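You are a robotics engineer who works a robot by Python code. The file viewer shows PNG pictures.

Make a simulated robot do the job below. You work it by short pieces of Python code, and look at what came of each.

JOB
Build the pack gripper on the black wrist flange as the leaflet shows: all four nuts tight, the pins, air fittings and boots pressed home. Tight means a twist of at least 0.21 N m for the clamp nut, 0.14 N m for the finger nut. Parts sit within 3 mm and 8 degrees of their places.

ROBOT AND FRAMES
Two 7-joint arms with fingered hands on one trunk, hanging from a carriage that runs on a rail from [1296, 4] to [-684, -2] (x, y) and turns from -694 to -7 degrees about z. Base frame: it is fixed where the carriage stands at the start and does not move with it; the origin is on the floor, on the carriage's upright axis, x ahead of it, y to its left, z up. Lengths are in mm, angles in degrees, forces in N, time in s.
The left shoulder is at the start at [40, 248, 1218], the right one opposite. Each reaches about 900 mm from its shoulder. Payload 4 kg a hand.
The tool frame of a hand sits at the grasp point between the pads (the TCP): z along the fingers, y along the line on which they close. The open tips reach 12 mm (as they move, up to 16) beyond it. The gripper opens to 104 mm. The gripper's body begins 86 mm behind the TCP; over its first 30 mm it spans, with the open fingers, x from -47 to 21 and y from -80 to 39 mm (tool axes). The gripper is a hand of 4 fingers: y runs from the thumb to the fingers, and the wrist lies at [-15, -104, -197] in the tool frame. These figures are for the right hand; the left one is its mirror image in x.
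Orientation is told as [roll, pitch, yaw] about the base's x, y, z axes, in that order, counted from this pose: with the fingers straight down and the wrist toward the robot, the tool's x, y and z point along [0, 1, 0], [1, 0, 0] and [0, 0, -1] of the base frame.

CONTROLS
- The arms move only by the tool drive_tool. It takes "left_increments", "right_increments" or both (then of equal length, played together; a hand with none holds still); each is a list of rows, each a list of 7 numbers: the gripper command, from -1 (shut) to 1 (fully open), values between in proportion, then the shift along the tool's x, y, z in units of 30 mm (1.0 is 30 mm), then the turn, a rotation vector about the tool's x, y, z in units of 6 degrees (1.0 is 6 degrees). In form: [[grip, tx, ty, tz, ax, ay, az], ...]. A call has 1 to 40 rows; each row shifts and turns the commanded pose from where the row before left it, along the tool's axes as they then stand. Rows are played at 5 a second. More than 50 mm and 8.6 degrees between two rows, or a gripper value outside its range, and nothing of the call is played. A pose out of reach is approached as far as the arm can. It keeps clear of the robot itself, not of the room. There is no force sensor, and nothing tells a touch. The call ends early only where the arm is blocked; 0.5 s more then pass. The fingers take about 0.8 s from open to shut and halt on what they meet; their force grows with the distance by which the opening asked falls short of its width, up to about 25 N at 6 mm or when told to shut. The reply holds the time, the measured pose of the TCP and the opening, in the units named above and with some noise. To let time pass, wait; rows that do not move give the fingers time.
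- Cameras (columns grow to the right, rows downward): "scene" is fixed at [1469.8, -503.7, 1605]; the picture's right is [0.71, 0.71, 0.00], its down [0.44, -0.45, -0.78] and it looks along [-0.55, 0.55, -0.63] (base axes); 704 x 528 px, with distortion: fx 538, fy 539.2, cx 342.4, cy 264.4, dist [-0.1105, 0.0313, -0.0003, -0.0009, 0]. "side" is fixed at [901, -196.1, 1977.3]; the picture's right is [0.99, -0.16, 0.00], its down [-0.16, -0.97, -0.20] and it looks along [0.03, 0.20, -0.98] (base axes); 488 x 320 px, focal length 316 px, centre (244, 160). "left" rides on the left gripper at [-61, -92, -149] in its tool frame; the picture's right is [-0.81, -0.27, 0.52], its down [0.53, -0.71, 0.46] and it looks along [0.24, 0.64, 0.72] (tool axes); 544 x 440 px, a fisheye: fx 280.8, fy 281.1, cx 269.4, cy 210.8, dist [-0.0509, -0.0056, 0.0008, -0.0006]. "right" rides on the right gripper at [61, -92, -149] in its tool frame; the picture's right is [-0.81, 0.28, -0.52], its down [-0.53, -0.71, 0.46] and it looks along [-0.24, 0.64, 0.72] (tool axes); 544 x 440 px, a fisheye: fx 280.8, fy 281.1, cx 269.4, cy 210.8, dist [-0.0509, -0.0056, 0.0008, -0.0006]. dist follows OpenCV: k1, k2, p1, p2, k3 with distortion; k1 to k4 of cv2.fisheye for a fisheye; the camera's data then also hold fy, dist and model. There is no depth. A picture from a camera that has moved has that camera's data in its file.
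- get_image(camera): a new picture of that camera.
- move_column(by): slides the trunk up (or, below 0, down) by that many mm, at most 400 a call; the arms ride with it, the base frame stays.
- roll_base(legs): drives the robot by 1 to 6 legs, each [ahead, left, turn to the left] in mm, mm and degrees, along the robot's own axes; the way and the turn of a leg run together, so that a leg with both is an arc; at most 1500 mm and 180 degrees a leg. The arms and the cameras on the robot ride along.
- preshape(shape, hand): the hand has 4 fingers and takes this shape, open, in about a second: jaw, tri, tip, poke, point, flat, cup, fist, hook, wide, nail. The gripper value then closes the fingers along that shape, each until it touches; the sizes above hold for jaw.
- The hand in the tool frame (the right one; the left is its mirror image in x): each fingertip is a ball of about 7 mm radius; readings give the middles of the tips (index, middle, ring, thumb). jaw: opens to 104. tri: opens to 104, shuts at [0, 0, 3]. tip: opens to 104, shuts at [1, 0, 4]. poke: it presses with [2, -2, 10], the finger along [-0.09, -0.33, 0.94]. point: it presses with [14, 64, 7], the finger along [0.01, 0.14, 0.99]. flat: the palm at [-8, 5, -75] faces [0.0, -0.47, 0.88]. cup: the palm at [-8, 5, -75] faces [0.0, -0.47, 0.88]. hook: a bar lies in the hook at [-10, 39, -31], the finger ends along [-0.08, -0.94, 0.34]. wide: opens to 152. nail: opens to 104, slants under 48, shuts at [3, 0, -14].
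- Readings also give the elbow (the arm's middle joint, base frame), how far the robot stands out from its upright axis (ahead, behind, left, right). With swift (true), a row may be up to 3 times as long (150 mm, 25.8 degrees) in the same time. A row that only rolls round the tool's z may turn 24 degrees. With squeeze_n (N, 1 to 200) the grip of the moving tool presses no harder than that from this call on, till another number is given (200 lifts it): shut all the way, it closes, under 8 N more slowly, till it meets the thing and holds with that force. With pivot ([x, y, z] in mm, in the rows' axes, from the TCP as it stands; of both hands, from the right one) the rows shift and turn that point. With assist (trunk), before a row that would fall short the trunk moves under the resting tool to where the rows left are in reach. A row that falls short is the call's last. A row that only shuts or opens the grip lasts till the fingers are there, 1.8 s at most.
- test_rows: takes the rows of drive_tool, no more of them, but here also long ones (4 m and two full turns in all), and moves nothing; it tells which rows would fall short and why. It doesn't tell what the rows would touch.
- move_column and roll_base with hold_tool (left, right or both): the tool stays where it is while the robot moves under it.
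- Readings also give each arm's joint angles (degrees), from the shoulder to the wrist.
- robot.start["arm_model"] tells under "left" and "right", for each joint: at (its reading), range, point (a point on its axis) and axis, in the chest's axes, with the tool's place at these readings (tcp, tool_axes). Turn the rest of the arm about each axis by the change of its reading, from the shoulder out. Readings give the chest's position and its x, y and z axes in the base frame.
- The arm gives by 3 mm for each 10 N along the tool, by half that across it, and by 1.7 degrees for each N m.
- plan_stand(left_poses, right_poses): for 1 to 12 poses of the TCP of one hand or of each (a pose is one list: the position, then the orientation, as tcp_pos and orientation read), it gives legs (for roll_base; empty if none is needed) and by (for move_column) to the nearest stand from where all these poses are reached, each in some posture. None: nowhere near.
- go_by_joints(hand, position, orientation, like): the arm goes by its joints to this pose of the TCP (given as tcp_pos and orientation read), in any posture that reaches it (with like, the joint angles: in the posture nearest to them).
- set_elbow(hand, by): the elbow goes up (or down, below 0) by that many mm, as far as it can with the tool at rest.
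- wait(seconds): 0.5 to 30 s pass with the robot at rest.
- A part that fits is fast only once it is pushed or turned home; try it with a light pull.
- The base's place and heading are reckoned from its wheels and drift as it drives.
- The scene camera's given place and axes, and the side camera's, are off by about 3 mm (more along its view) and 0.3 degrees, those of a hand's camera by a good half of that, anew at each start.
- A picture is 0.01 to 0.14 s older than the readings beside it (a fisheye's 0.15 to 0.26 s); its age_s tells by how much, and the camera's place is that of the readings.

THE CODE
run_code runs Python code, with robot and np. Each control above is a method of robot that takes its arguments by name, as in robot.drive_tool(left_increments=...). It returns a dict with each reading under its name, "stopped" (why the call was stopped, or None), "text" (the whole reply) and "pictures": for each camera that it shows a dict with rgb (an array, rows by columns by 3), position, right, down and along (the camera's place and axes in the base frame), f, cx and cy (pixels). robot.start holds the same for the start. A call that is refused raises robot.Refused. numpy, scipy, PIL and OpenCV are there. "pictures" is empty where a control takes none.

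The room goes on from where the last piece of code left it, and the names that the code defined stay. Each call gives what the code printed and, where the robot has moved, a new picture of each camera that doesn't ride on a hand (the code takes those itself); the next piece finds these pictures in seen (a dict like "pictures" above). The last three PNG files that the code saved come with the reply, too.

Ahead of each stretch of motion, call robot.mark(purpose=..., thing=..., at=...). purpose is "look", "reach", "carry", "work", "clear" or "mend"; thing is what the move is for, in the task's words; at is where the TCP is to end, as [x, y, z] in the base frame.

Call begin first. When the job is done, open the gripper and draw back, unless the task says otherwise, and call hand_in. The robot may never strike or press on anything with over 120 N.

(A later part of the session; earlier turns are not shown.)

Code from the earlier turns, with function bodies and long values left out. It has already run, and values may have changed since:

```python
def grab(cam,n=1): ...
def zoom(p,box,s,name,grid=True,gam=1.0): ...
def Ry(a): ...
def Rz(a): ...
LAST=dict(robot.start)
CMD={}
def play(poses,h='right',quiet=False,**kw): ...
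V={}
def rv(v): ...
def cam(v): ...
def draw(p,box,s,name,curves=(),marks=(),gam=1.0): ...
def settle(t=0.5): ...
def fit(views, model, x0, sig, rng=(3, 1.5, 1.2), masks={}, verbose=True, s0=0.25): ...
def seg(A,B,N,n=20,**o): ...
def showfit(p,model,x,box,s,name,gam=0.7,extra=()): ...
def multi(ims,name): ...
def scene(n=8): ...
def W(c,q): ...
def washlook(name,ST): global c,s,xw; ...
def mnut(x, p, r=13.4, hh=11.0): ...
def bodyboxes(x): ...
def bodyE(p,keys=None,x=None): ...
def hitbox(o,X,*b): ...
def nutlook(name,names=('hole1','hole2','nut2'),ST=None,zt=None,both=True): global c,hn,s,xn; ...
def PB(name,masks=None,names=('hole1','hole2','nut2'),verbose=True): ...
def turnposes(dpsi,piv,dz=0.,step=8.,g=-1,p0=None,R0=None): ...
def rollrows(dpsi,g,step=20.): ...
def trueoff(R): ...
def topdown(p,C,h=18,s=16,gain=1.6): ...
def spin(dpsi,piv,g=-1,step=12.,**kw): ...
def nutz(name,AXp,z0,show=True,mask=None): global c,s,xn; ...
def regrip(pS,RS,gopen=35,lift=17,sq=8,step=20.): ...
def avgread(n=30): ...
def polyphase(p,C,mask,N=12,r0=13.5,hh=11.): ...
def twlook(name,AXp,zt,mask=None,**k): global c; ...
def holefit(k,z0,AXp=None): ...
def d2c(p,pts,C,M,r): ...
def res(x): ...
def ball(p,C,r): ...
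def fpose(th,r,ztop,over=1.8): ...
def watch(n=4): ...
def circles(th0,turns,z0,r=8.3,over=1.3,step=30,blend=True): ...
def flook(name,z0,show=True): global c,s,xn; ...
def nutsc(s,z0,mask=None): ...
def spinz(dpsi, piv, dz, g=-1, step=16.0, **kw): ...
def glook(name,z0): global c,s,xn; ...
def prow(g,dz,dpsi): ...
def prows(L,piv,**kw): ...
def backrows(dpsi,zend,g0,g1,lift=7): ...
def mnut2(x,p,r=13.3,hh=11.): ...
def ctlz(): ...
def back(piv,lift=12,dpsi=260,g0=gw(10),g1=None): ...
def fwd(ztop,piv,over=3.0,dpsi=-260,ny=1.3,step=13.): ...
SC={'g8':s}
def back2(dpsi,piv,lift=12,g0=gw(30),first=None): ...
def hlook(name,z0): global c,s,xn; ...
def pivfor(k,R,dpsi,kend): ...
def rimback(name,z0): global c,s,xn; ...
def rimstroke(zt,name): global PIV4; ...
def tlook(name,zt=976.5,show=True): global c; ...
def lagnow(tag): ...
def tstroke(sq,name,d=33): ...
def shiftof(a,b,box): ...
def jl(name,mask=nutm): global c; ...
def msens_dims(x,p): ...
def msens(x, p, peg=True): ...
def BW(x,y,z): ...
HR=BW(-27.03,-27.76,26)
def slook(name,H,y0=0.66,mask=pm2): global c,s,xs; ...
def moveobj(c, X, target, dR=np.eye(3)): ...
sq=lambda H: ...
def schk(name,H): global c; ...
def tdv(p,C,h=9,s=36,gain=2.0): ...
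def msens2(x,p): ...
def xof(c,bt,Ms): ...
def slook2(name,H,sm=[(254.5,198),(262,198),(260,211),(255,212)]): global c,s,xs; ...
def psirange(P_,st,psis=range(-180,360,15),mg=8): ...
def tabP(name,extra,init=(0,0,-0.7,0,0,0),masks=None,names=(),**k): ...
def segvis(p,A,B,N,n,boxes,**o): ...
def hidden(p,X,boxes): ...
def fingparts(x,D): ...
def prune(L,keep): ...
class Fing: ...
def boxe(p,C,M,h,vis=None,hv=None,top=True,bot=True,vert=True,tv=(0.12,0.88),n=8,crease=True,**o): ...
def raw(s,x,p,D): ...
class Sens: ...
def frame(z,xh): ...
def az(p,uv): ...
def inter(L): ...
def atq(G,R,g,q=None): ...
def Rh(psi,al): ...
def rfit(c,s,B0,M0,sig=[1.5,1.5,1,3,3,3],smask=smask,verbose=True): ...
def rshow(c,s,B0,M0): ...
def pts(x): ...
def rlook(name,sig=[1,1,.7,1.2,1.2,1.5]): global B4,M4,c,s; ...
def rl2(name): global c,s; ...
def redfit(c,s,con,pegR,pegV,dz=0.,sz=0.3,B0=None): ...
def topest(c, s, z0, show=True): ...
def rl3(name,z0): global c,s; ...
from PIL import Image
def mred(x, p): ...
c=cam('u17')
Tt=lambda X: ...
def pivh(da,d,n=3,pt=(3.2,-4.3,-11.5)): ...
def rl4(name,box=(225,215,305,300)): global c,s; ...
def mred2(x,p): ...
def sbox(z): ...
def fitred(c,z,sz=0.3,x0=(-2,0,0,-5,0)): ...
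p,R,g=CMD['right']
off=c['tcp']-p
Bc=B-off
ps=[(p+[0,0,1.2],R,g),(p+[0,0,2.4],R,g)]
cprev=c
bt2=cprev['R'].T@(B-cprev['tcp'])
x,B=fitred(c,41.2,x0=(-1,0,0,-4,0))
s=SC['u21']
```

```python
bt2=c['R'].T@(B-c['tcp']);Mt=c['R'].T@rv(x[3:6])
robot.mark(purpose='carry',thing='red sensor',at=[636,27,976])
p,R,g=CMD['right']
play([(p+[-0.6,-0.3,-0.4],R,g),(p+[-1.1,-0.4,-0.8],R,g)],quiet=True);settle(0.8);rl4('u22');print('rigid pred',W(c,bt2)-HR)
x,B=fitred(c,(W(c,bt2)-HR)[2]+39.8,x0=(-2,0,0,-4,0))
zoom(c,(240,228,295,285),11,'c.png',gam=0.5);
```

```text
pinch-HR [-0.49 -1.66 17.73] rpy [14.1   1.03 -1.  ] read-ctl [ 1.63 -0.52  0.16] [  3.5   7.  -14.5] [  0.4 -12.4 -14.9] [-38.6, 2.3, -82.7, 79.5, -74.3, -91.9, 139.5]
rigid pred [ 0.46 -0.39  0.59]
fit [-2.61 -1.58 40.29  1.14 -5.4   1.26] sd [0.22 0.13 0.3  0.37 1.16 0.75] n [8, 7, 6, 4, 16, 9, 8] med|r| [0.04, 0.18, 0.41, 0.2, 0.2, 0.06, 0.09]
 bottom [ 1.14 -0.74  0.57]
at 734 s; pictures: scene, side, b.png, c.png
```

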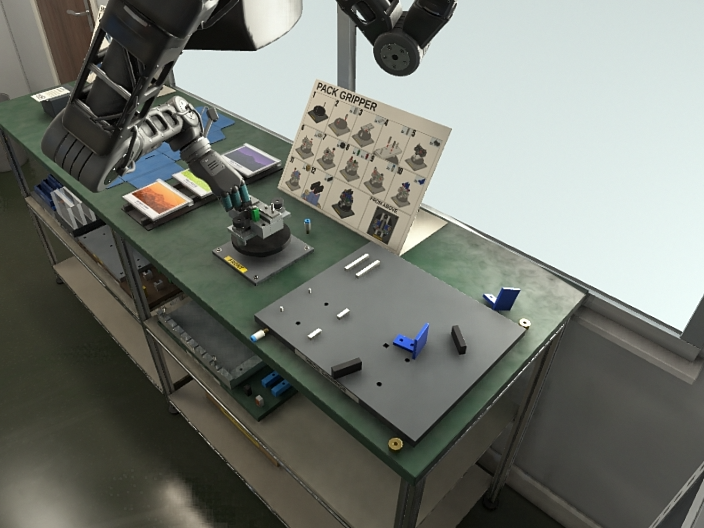

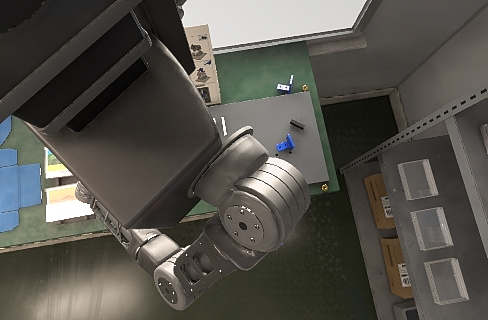

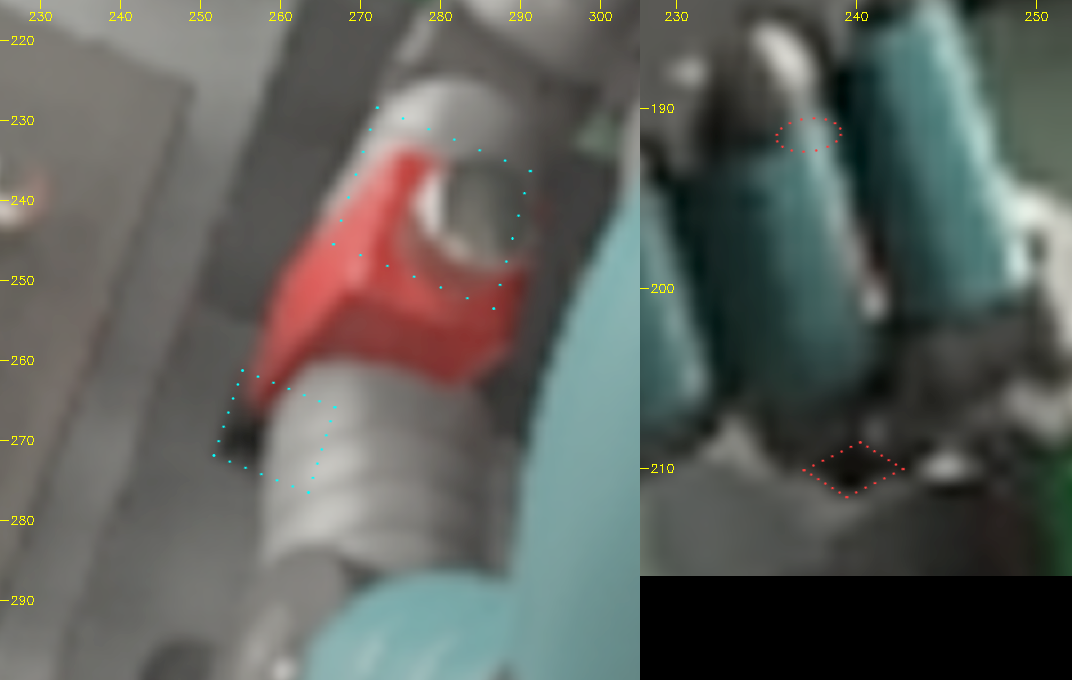

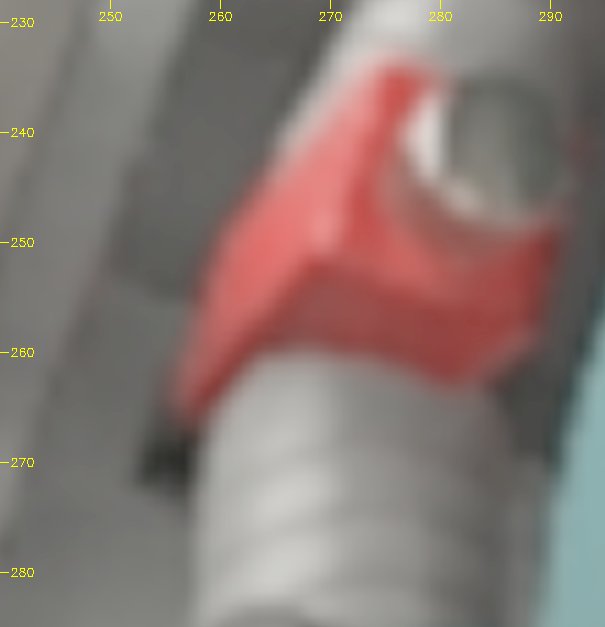

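```python
def pegc(x):
    M=rv(x[3:6])@Rz(0.66);B=HR+x[:3]-39.9*M[:,2]
    return np.vstack([B+(sq(HR)-HR)*0.88@rv(x[3:6]).T,seg(B+M@[-3.7,3.7,0],B+M@[-3.7,3.7,12.3],[0,0,1],12)[0]])
cc=c.copy();cc['rgb']=np.clip(c['rgb'].astype(float)*2.2,0,255).astype(np.uint8)
multi([zoom(cc,(246,250,272,280),22,'b.png',gam=0.8),showfit(cc,mred2,x,(246,250,272,280),22,'b.png',gam=0.8,extra=[(sq(HR),(0,255,255)),(pegc(x),(0,255,0))])],'b.png')
g_=c['rgb'].mean(2);print(np.round(g_[262:278,249:261]).astype(int))
s=SC['u22']
multi([draw(s,(232,200,248,215),34,'c.png',[(sq(HR),(0,255,255)),(pegc(x),(0,255,0))],gam=0.5),zoom(s,(232,200,248,215),34,'c.png',gam=0.5)],'c.png')
print(c['position']-HR)
```

```text
[[ 41  42  42  43  42  40  39  45  55  56  50  40]
 [ 42  41  42  43  42  38  37  44  51  48  38  37]
 [ 42  42  42  43  42  36  35  42  46  39  35  49]
 [ 43  43  44  43  40  33  30  35  37  34  43  67]
 [ 44  44  45  43  38  29  25  27  29  32  51  81]
 [ 45  45  45  43  34  26  21  22  22  30  57  92]
 [ 46  47  46  42  30  20  17  16  14  27  63 102]
 [ 48  48  47  40  25  14  12  10  13  35  75 112]
 [ 49  49  47  38  21  12  11   9  13  40  80 114]
 [ 50  50  46  36  21  15  16  13  15  44  83 114]
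 [ 51  51  48  39  28  24  23  19  23  54  90 113]
 [ 51  52  51  48  44  38  33  27  34  66  97 114]
 [ 51  52  52  52  51  48  45  39  42  72 101 117]
 [ 50  52  53  52  52  53  52  48  49  74 102 119]
 [ 51  52  54  54  53  54  54  53  56  80 105 120]
 [ 52  54  55  56  56  57  57  57  62  85 108 120]]
[-84.89  22.68 165.28]
at 734 s; pictures: b.png, c.png
```

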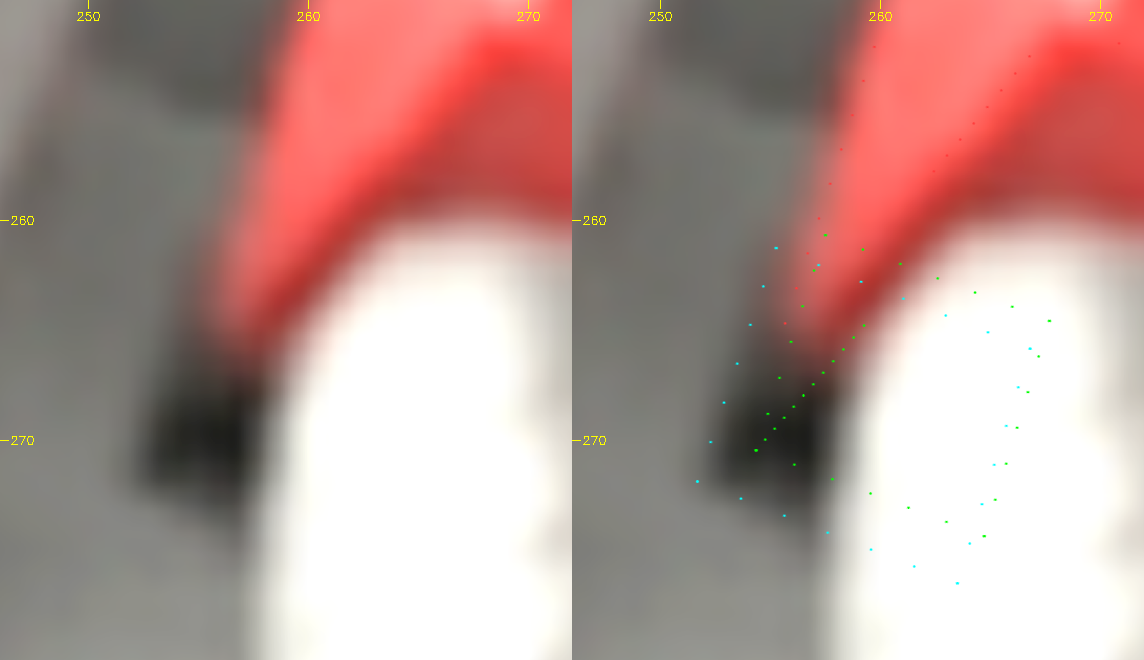

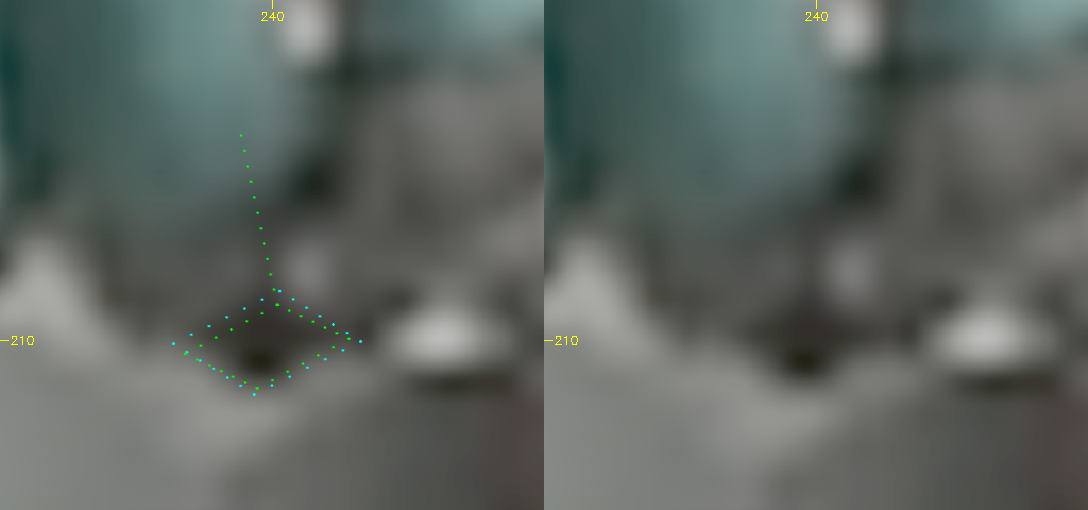

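```python
bt2=c['R'].T@(B-c['tcp'])
p,R,g=CMD['right']
play([(p+[-0.6,0.7,-0.1],R,g),(p+[-0.9,0.8,-0.7],R,g),(p+[-1.1,0.8,-1.5],R,g)],quiet=True);settle(0.8);rl4('u23');print('rigid pred',W(c,bt2)-HR)
x,B=fitred(c,(W(c,bt2)-HR)[2]+39.8,x0=(-3,0,0,-4,0))
multi([zoom(V['u22'],(240,228,295,285),11,'c.png',gam=0.5),zoom(c,(240,228,295,285),11,'c.png',gam=0.5)],'c.png');
```

```text
pinch-HR [-1.77 -0.53 16.24] rpy [14.08  1.1  -0.97] read-ctl [0.64 0.61 0.25] [  4.    5.1 -13.6] [  2.  -11.5 -15.2] [-38.6, 1.9, -82.7, 78.8, -74.3, -91.8, 139.8]
rigid pred [-0.16  0.38 -0.91]
fit [-5.15 -0.96 38.8   2.95 -9.46  2.28] sd [0.22 0.15 0.3  0.42 0.99 0.68] n [8, 6, 3, 4, 16, 9, 8] med|r| [0.17, 0.56, 1.05, 0.23, 0.14, 0.08, 0.03]
 bottom [ 1.36  1.21 -0.51]
at 736 s; pictures: scene, side, b.png, c.png
```

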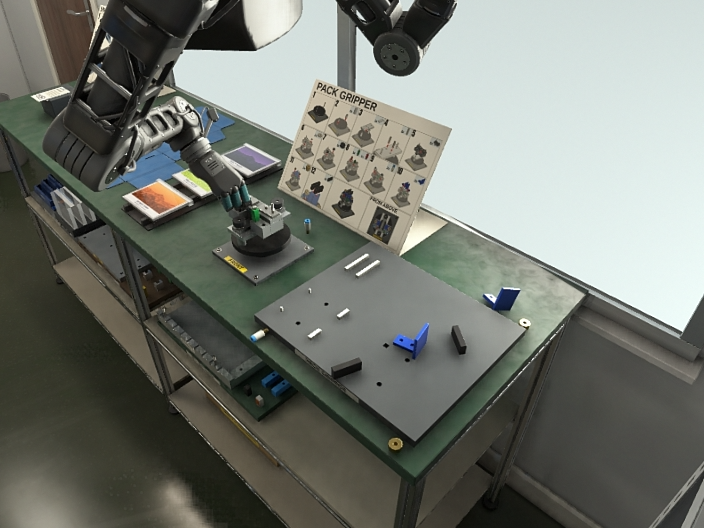

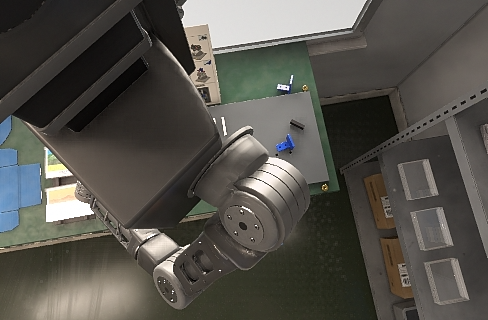

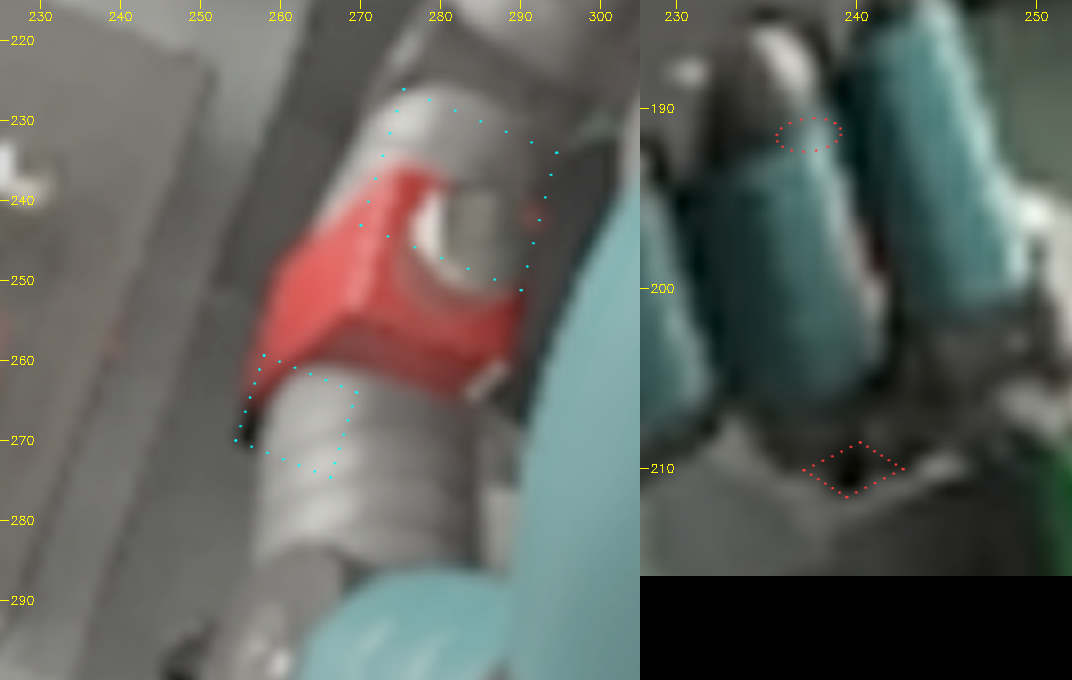

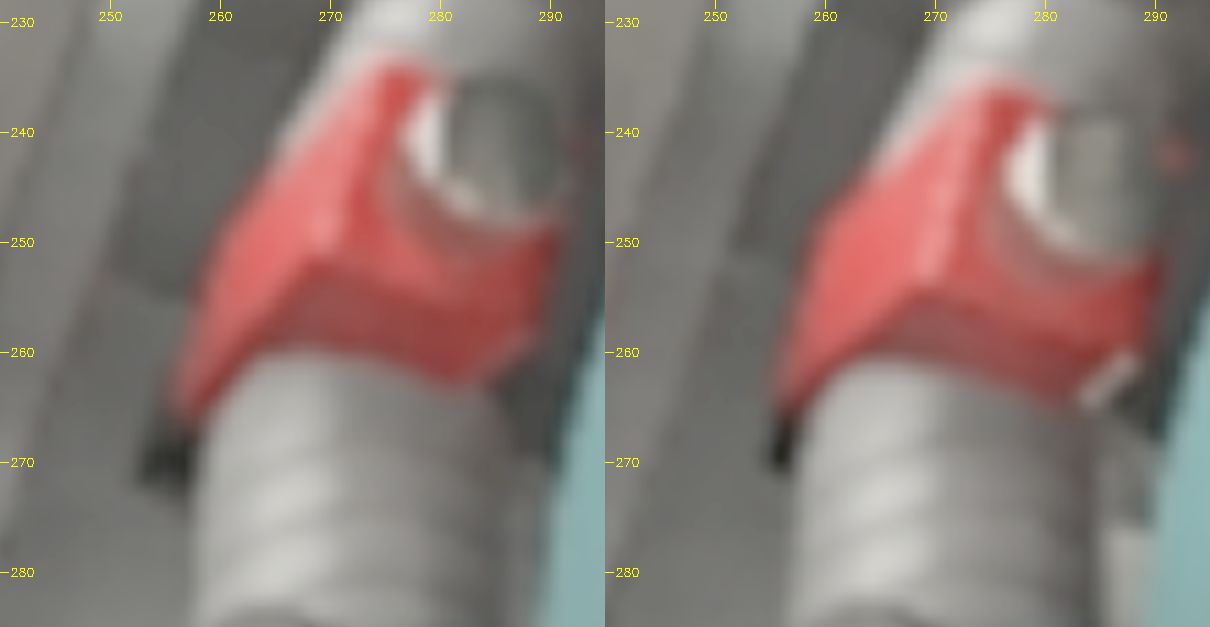

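```python
def brt(c,k=2.2):
    cc=c.copy();cc['rgb']=np.clip(c['rgb'].astype(float)*k,0,255).astype(np.uint8);return cc
p23=grab('right',40);c2=c.copy();c2['rgb']=p23['rgb']
multi([zoom(brt(c2),(246,250,272,280),22,'b.png',gam=0.8),showfit(brt(c2),mred2,x,(246,250,272,280),22,'b.png',gam=0.8,extra=[(sq(HR),(0,255,255)),(pegc(x),(0,255,0))])],'b.png')
g_=c2['rgb'].mean(2);print(np.round(g_[260:276,250:261]).astype(int))
draw(c2,(200,190,330,330),7,'a.png',[(sq(HR),(0,255,255))],gam=0.6)
s=scene(60)
multi([draw(s,(230,196,252,217),26,'c.png',[(sq(HR),(0,255,255)),(pegc(x),(0,255,0))],gam=0.5),zoom(s,(230,196,252,217),26,'c.png',gam=0.5)],'c.png')
```

```text
[[ 39  39  39  39  39  39  45  55  62  66  65]
 [ 40  39  40  40  40  40  47  56  59  56  50]
 [ 41  40  40  40  41  42  47  53  51  44  44]
 [ 42  41  41  41  41  42  45  46  40  37  54]
 [ 42  41  42  42  42  40  38  35  31  44  74]
 [ 42  43  43  44  42  36  27  24  31  59  95]
 [ 43  44  44  44  42  32  18  17  36  72 108]
 [ 44  44  45  45  41  29  12  15  40  79 115]
 [ 45  45  46  46  39  25   8  16  47  85 117]
 [ 45  46  46  45  35  19   4  23  63  99 121]
 [ 46  46  46  45  36  22   9  29  73 108 122]
 [ 46  46  47  46  41  34  25  38  79 110 120]
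 [ 47  47  47  47  46  45  43  52  84 108 116]
 [ 48  47  47  46  46  47  49  60  86 105 112]
 [ 48  48  47  46  46  46  49  62  87 106 117]
 [ 48  48  47  47  47  46  48  62  88 110 122]]
at 736 s; pictures: b.png, a.png, c.png
```

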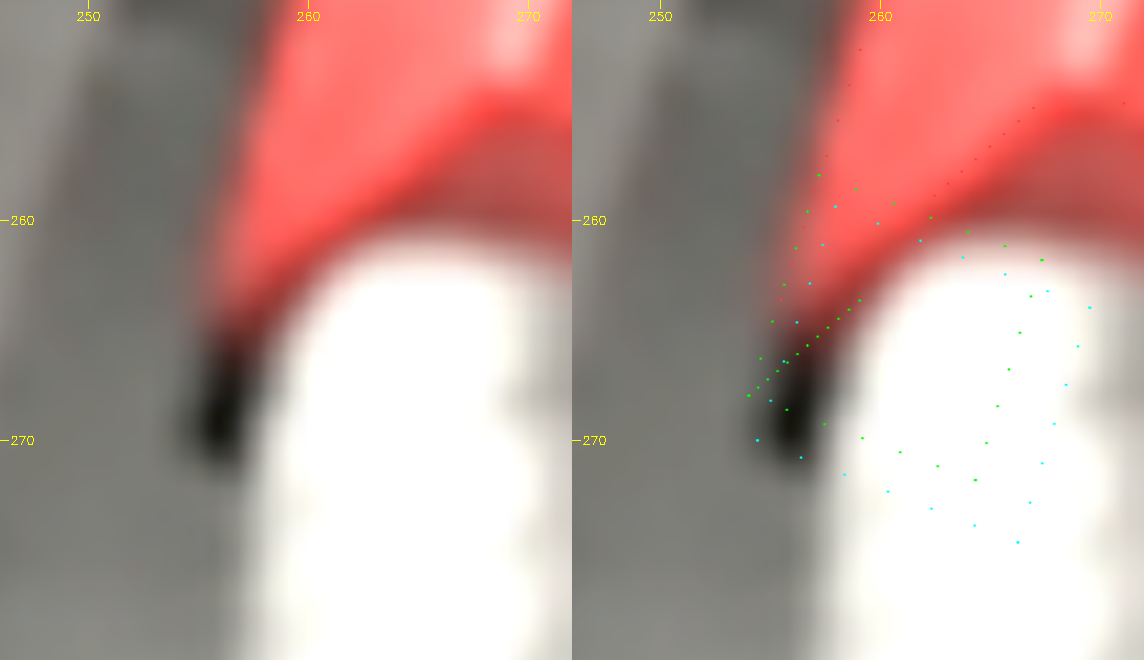

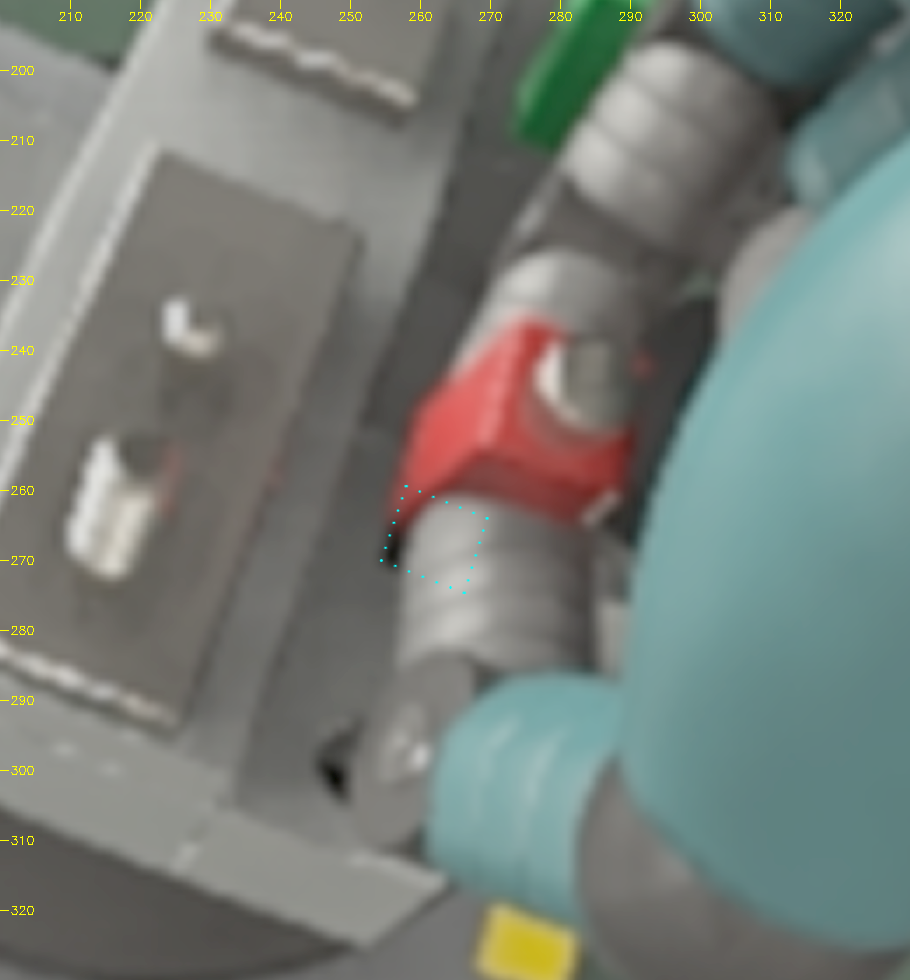

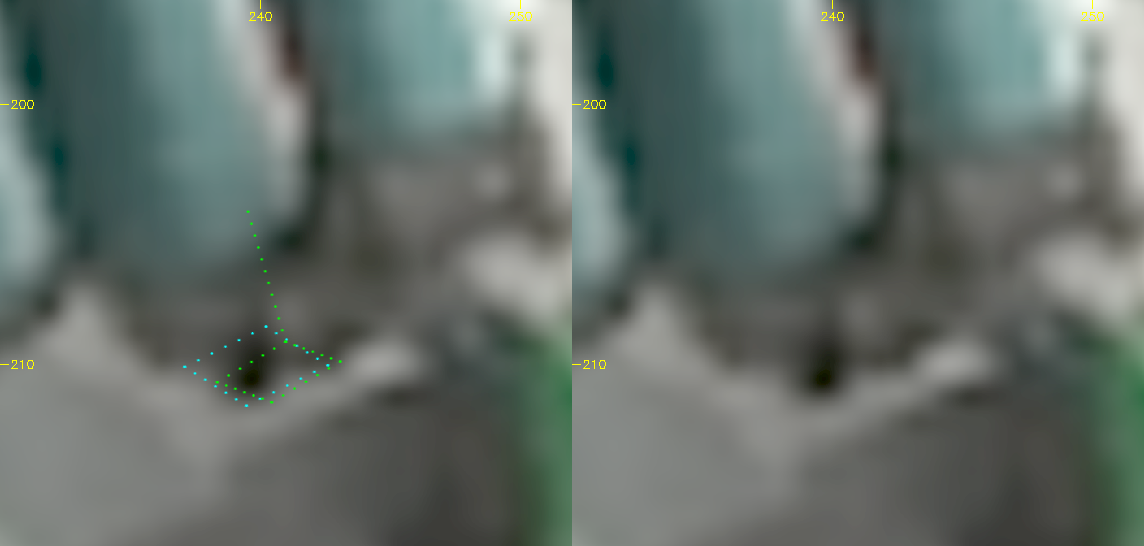

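```python
out=[]
for n,x0 in (('u19',[-2,-1,39,0,-4,0]),('u20',[-3,-1,39,1,-8,-1]),('u21',[-1,0,41,1,-4,0]),('u22',[-2.6,-1.6,40,1,-5,1]),('u23',[-5,-1,39,3,-9,2])):
    cc=cam(n);xx=fit([cc],mred2,x0,[8,4,10,6,8,8],rng=(2,1.3,1.2));M=rv(xx[3:6]);print(n,' bottom',xx[:3]-39.9*M[:,2],'cam',cc['position']-HR)
    out.append(zoom(cc,(250,228,298,276),8,'b.png',gam=0.6))
Image.fromarray(np.vstack([np.hstack(out[:3]),np.hstack(out[2:])])).save('b.png')
print([k for k in V if k[0] in 'st'])
```

```text
fit [ 0.29 -1.64 36.59  0.96 -5.84  0.09] sd [1.1  0.3  1.44 0.43 1.44 0.65] n [9, 7, 6, 4, 16, 9, 8] med|r| [0.2, 0.18, 0.26, 0.09, 0.12, 0.05, 0.11]
u19  bottom [ 4.35 -0.97 -3.1 ] cam [-95.97  20.94 161.11]
fit [-0.47 -1.42 35.84  1.47 -9.41 -0.97] sd [0.93 0.27 1.21 0.42 1.39 0.67] n [9, 7, 6, 4, 16, 9, 8] med|r| [0.14, 0.22, 0.05, 0.24, 0.08, 0.11, 0.11]
u20  bottom [ 6.07 -0.46 -3.51] cam [-96.    21.93 156.72]
fit [ 0.99 -0.72 37.77  1.18 -4.94 -0.53] sd [0.84 0.29 1.29 0.42 1.35 0.69] n [9, 7, 6, 4, 16, 9, 8] med|r| [0.21, 0.21, 0.07, 0.11, 0.07, 0.08, 0.16]
u21  bottom [ 4.42  0.08 -1.97] cam [-83.76  23.36 166.09]
fit [-0.32 -2.41 36.7   2.05 -6.67  0.95] sd [0.84 0.31 1.31 0.45 1.1  0.69] n [8, 7, 6, 4, 16, 9, 8] med|r| [0.12, 0.09, 0.09, 0.18, 0.06, 0.03, 0.12]
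u22  bottom [ 4.3  -0.95 -2.9 ] cam [-84.89  22.68 165.28]
fit [ -2.13  -1.79  34.03   3.46 -10.25   2.83] sd [0.88 0.3  1.38 0.46 0.86 0.7 ] n [9, 6, 6, 4, 16, 9, 8] med|r| [0.12, 0.07, 0.47, 0.2, 0.05, 0.03, 0.08]
u23  bottom [ 4.9   0.78 -5.16] cam [-85.99  23.81 163.89]
['s1', 's2', 's3', 's4', 's5', 's6', 's7', 's8', 's9', 's10', 's11', 's12', 't0', 't1', 't2', 't3', 't4']
at 736 s; pictures: b.png
```

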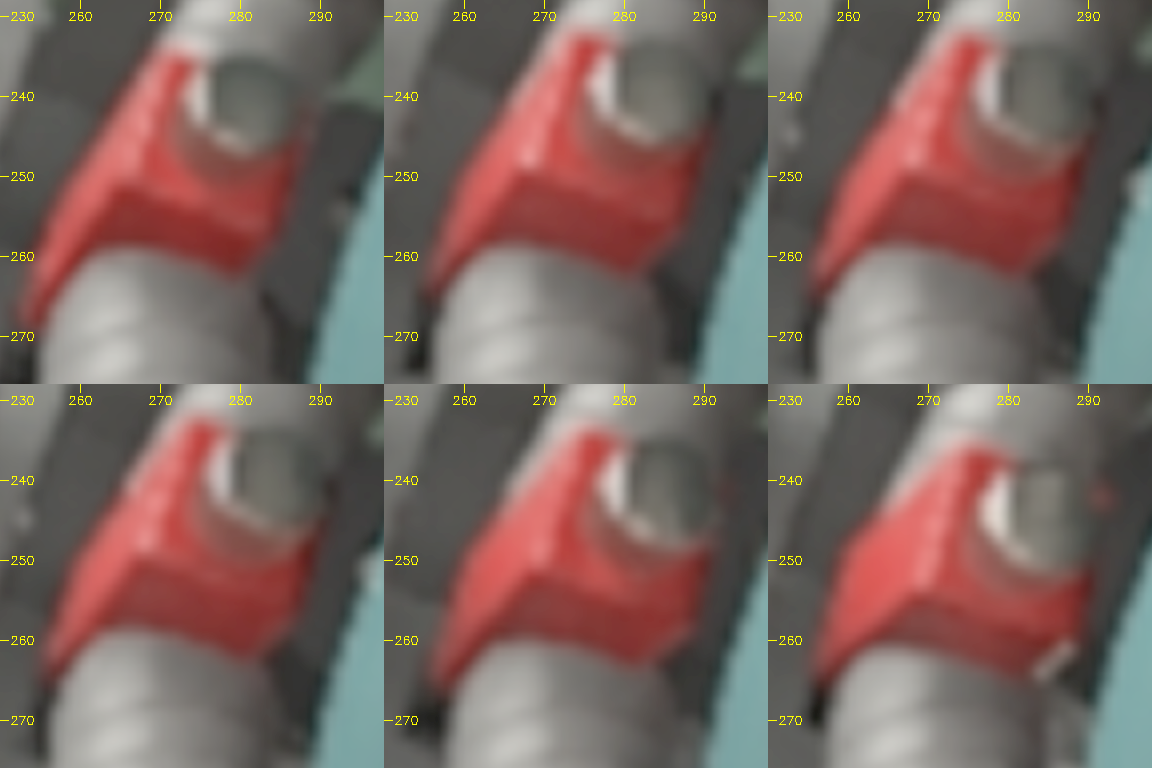

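```python
robot.mark(purpose='carry',thing='red sensor',at=[635,25,975])
p,R,g=CMD['right']
play([(p+[0,-0.9,0],R,g),(p+[0,-1.8,-0.2],R,g),(p+[0,-2.6,-0.5],R,g)],quiet=True);settle(0.8);rl4('u24')
x,B=fitred(c,39.0,x0=(-5,-3,5,-9,2))
multi([zoom(V['u23'],(240,228,295,285),11,'c.png',gam=0.5),showfit(c,mred2,x,(240,228,295,285),11,'c.png',gam=0.5,extra=[(sq(HR),(0,255,255)),(pegc(x),(0,255,0))])],'c.png');
```

```text
pinch-HR [-2.01 -3.03 15.91] rpy [14.1   1.04 -0.95] read-ctl [1.89 0.01 0.82] [  4.3   5.  -14.2] [  2.  -11.5 -15.2] [-38.7, 2.2, -82.7, 78.9, -74.4, -91.7, 140.0]
fit [-5.51 -3.77 38.9   4.4  -8.99  1.71] sd [0.21 0.16 0.3  0.46 0.9  0.82] n [8, 5, 6, 4, 16, 9, 8] med|r| [0.17, 0.24, 0.33, 0.06, 0.35, 0.08, 0.11]
 bottom [ 0.67 -0.63 -0.4 ]
at 738 s; pictures: scene, side, b.png, c.png
```

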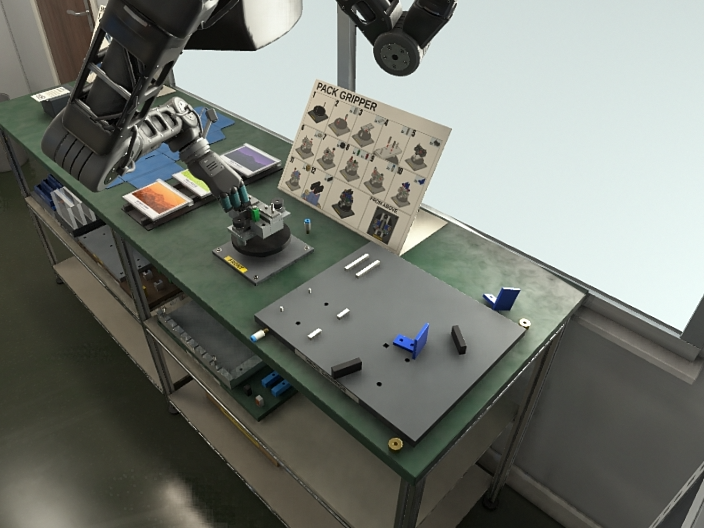

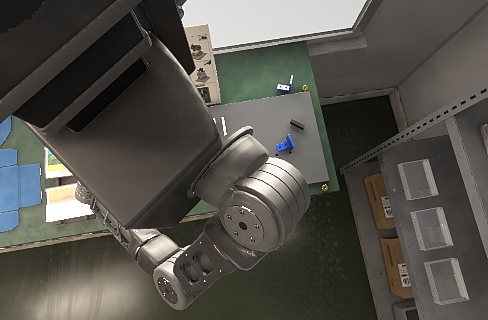

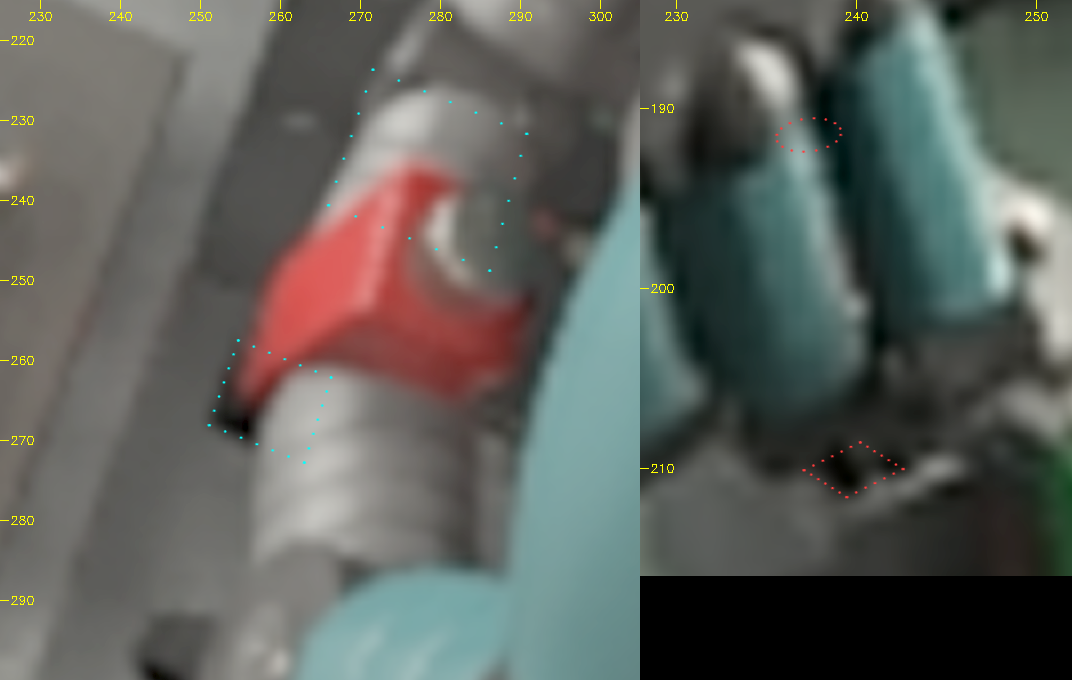

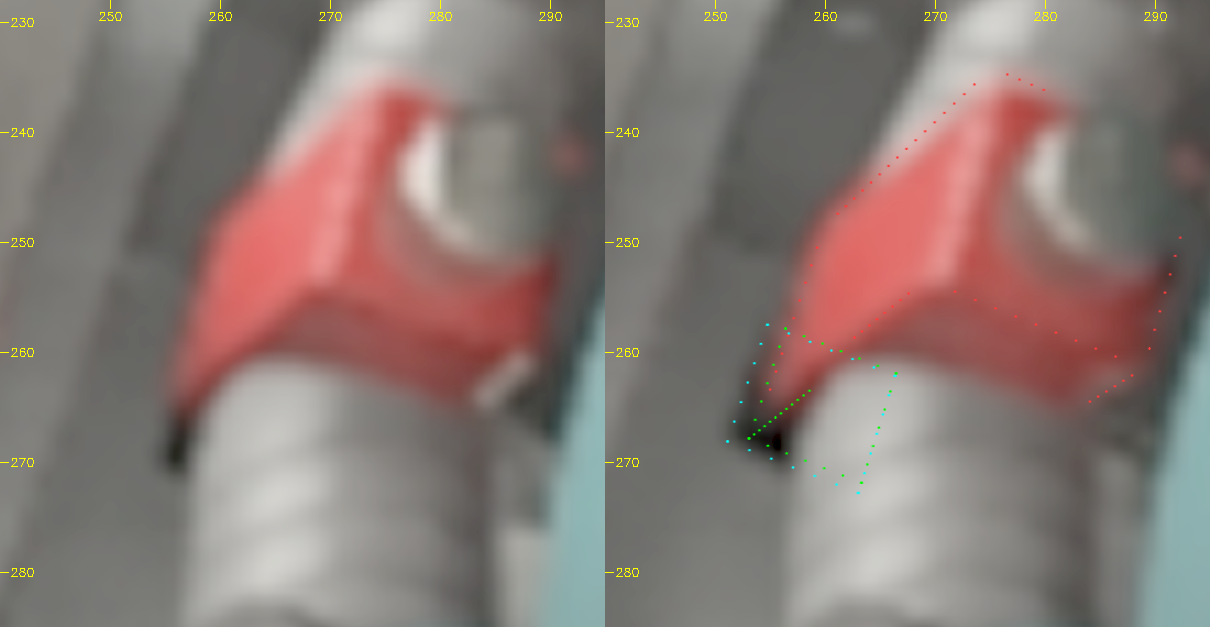

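```python
p,R,g=CMD['right']
play([(p+[-0.7,0,-0.1],R,g),(p+[-1.3,0,-0.5],R,g),(p+[-1.3,0.1,-1.6],R,g)],quiet=True);settle(0.8);rl4('u25')
x,B=fitred(c,37.8,x0=(-7,-3.7,4,-10,2))
multi([zoom(V['u24'],(240,228,295,285),11,'c.png',gam=0.5),showfit(c,mred2,x,(240,228,295,285),11,'c.png',gam=0.5,extra=[(sq(HR),(0,255,255)),(pegc(x),(0,255,0))])],'c.png');
```

```text
pinch-HR [-2.93 -3.08 14.06] rpy [14.11  0.99 -0.96] read-ctl [1.62 0.56 0.2 ] [  4.3   5.  -14.2] [  2.  -11.5 -15.2] [-38.6, 2.0, -82.6, 78.4, -74.3, -91.6, 140.3]
fit [-6.65 -4.38 37.69  6.44 -8.11  1.1 ] sd [0.21 0.16 0.3  0.43 0.87 0.75] n [7, 5, 6, 4, 16, 9, 8] med|r| [0.06, 0.36, 0.84, 0.49, 0.2, 0.09, 0.15]
 bottom [-1.08  0.14 -1.56]
at 739 s; pictures: scene, side, b.png, c.png
```

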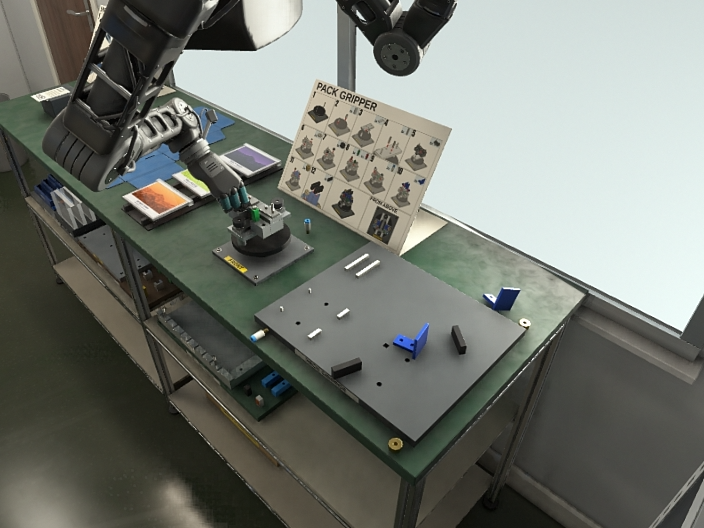

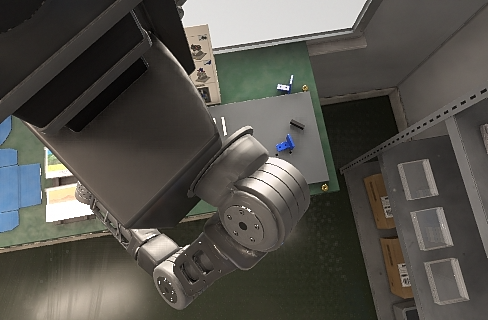

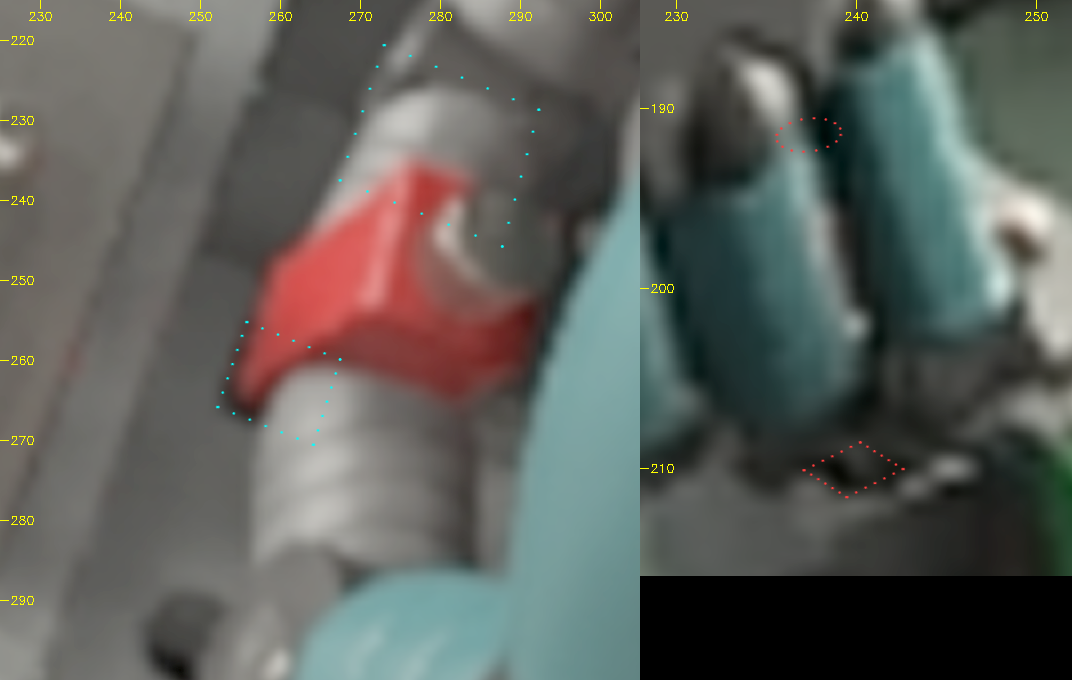

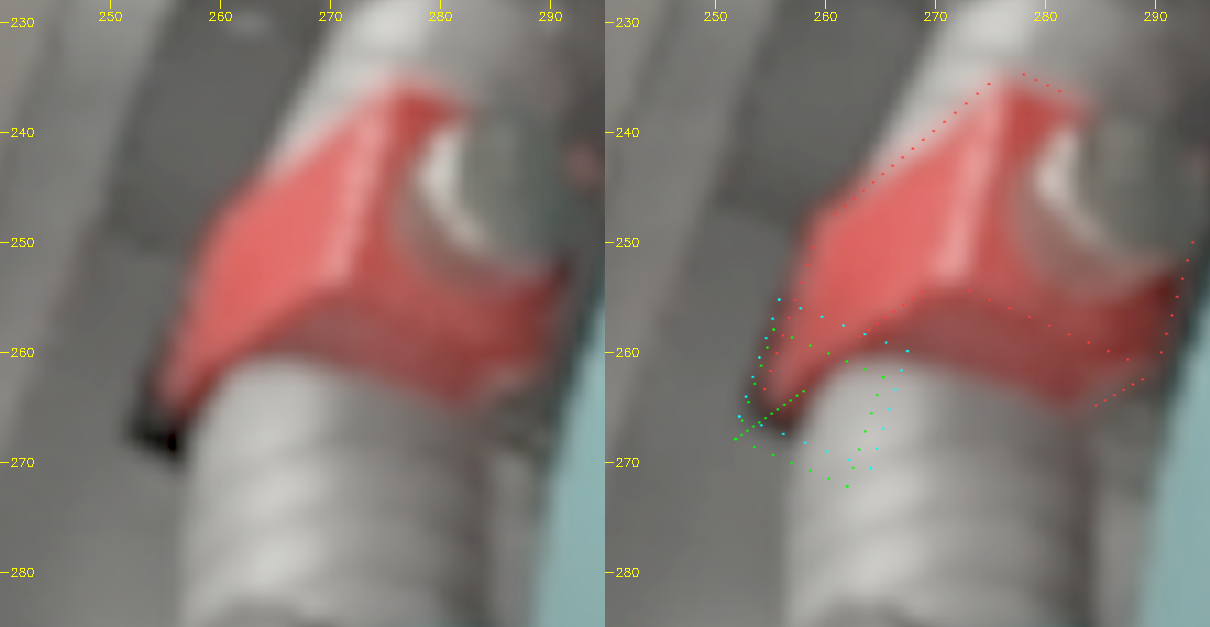

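```python
p,R,g=CMD['right']
play([(p+[0.5,0.5,-1.0],R,g),(p+[1.2,1.2,-2.0],R,g),(p+[1.9,1.9,-3.0],R,g),(p+[2.3,2.3,-4.0],R,g)],quiet=True);settle(0.8);rl4('u26')
x,B=fitred(c,33.8,x0=(-2.5,-1,2,-4,1))
multi([zoom(V['u25'],(240,228,295,285),11,'c.png',gam=0.5),showfit(c,mred2,x,(240,228,295,285),11,'c.png',gam=0.5,extra=[(sq(HR),(0,255,255)),(pegc(x),(0,255,0))])],'c.png');
```

```text
pinch-HR [-2.61 -2.4  11.26] rpy [14.09  1.17 -1.04] read-ctl [-0.78 -0.9   1.62] [  5.3   5.3 -14.3] [  2.  -11.5 -15.2] [-38.4, 1.8, -82.5, 77.9, -74.2, -91.3, 140.5]
fit [-4.44 -4.01 33.75  5.69 -7.48  1.04] sd [0.23 0.15 0.3  0.42 0.94 0.73] n [5, 2, 6, 4, 16, 9, 8] med|r| [0.2, 0.34, 0.54, 0.19, 0.12, 0.1, 0.06]
 bottom [ 0.71 -0.02 -5.61]
at 741 s; pictures: scene, side, b.png, c.png
```

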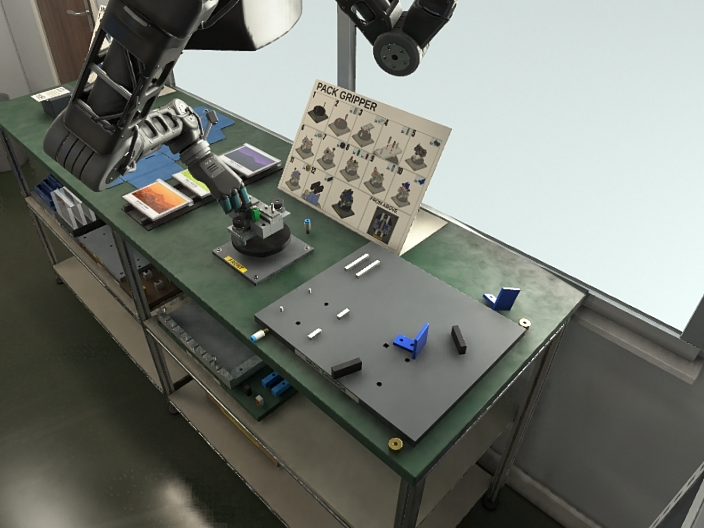

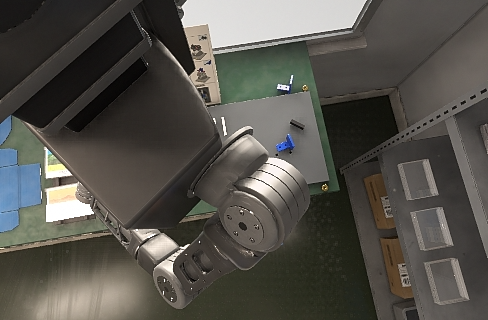

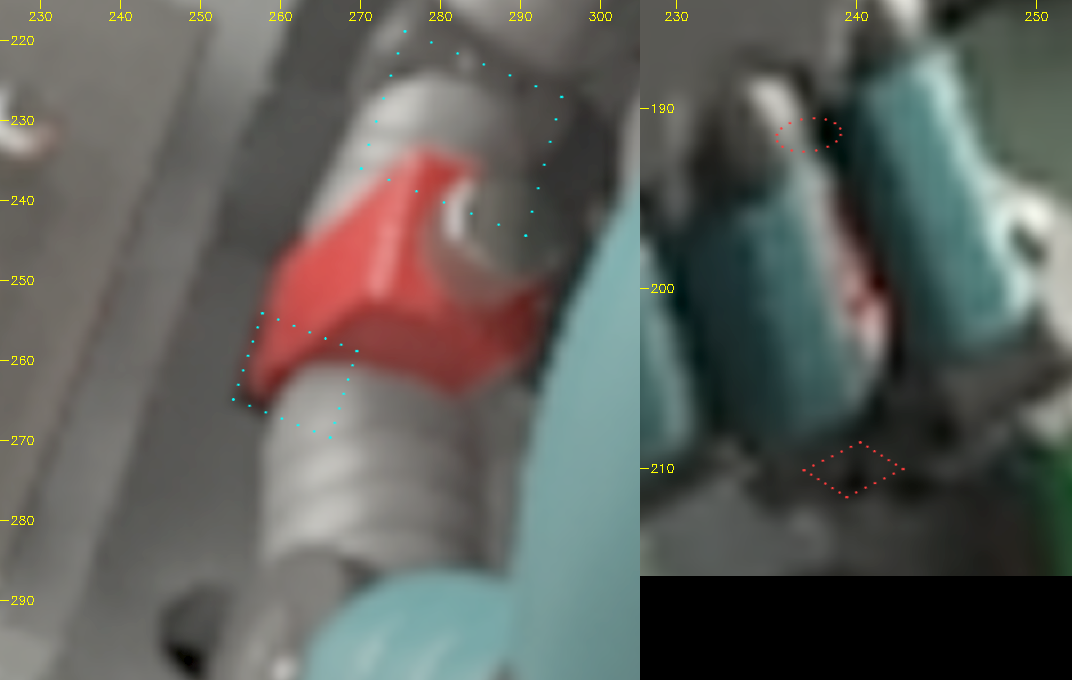

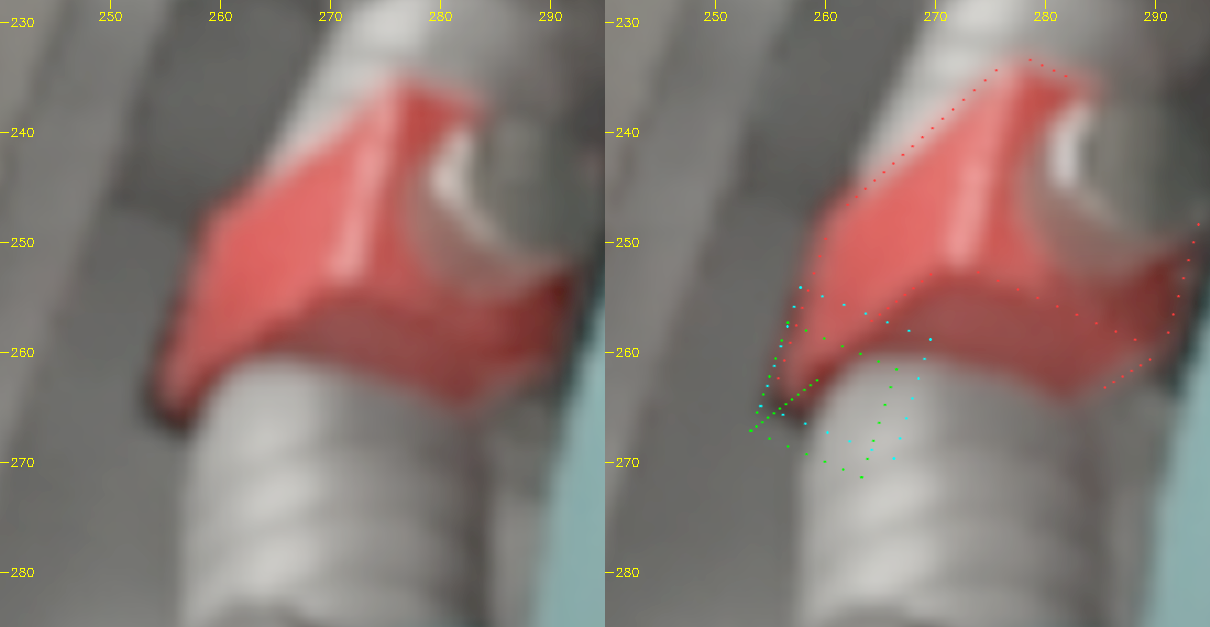

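```python
p,R,g=CMD['right']
play([(p+[0.7,0.9,0],R,g),(p+[1.3,1.6,-0.3],R,g),(p+[1.5,1.8,-1.0],R,g)],quiet=True);settle(0.8);rl4('u27')
x,B=fitred(c,32.5,x0=(-1,-1,2,-3,1))
multi([zoom(V['u26'],(240,222,298,285),10,'c.png',gam=0.5),showfit(c,mred2,x,(240,222,298,285),10,'c.png',gam=0.5,extra=[(sq(HR),(0,255,255)),(pegc(x),(0,255,0))])],'c.png');
```

```text
pinch-HR [-0.82 -0.52  9.21] rpy [14.03  1.11 -0.86] read-ctl [-0.82  0.18  0.28] [  3.8   4.8 -13.1] [  1.1 -11.5 -15.2] [-38.2, 1.7, -82.2, 77.8, -74.0, -91.1, 140.3]
fit [-1.4  -0.4  32.4   0.47 -2.15  2.69] sd [0.23 0.14 0.3  0.38 1.22 0.73] n [8, 7, 6, 4, 16, 9, 8] med|r| [0.2, 0.5, 0.51, 0.19, 0.16, 0.04, 0.17]
 bottom [ 0.09 -0.04 -7.47]
at 743 s; pictures: scene, side, b.png, c.png
```

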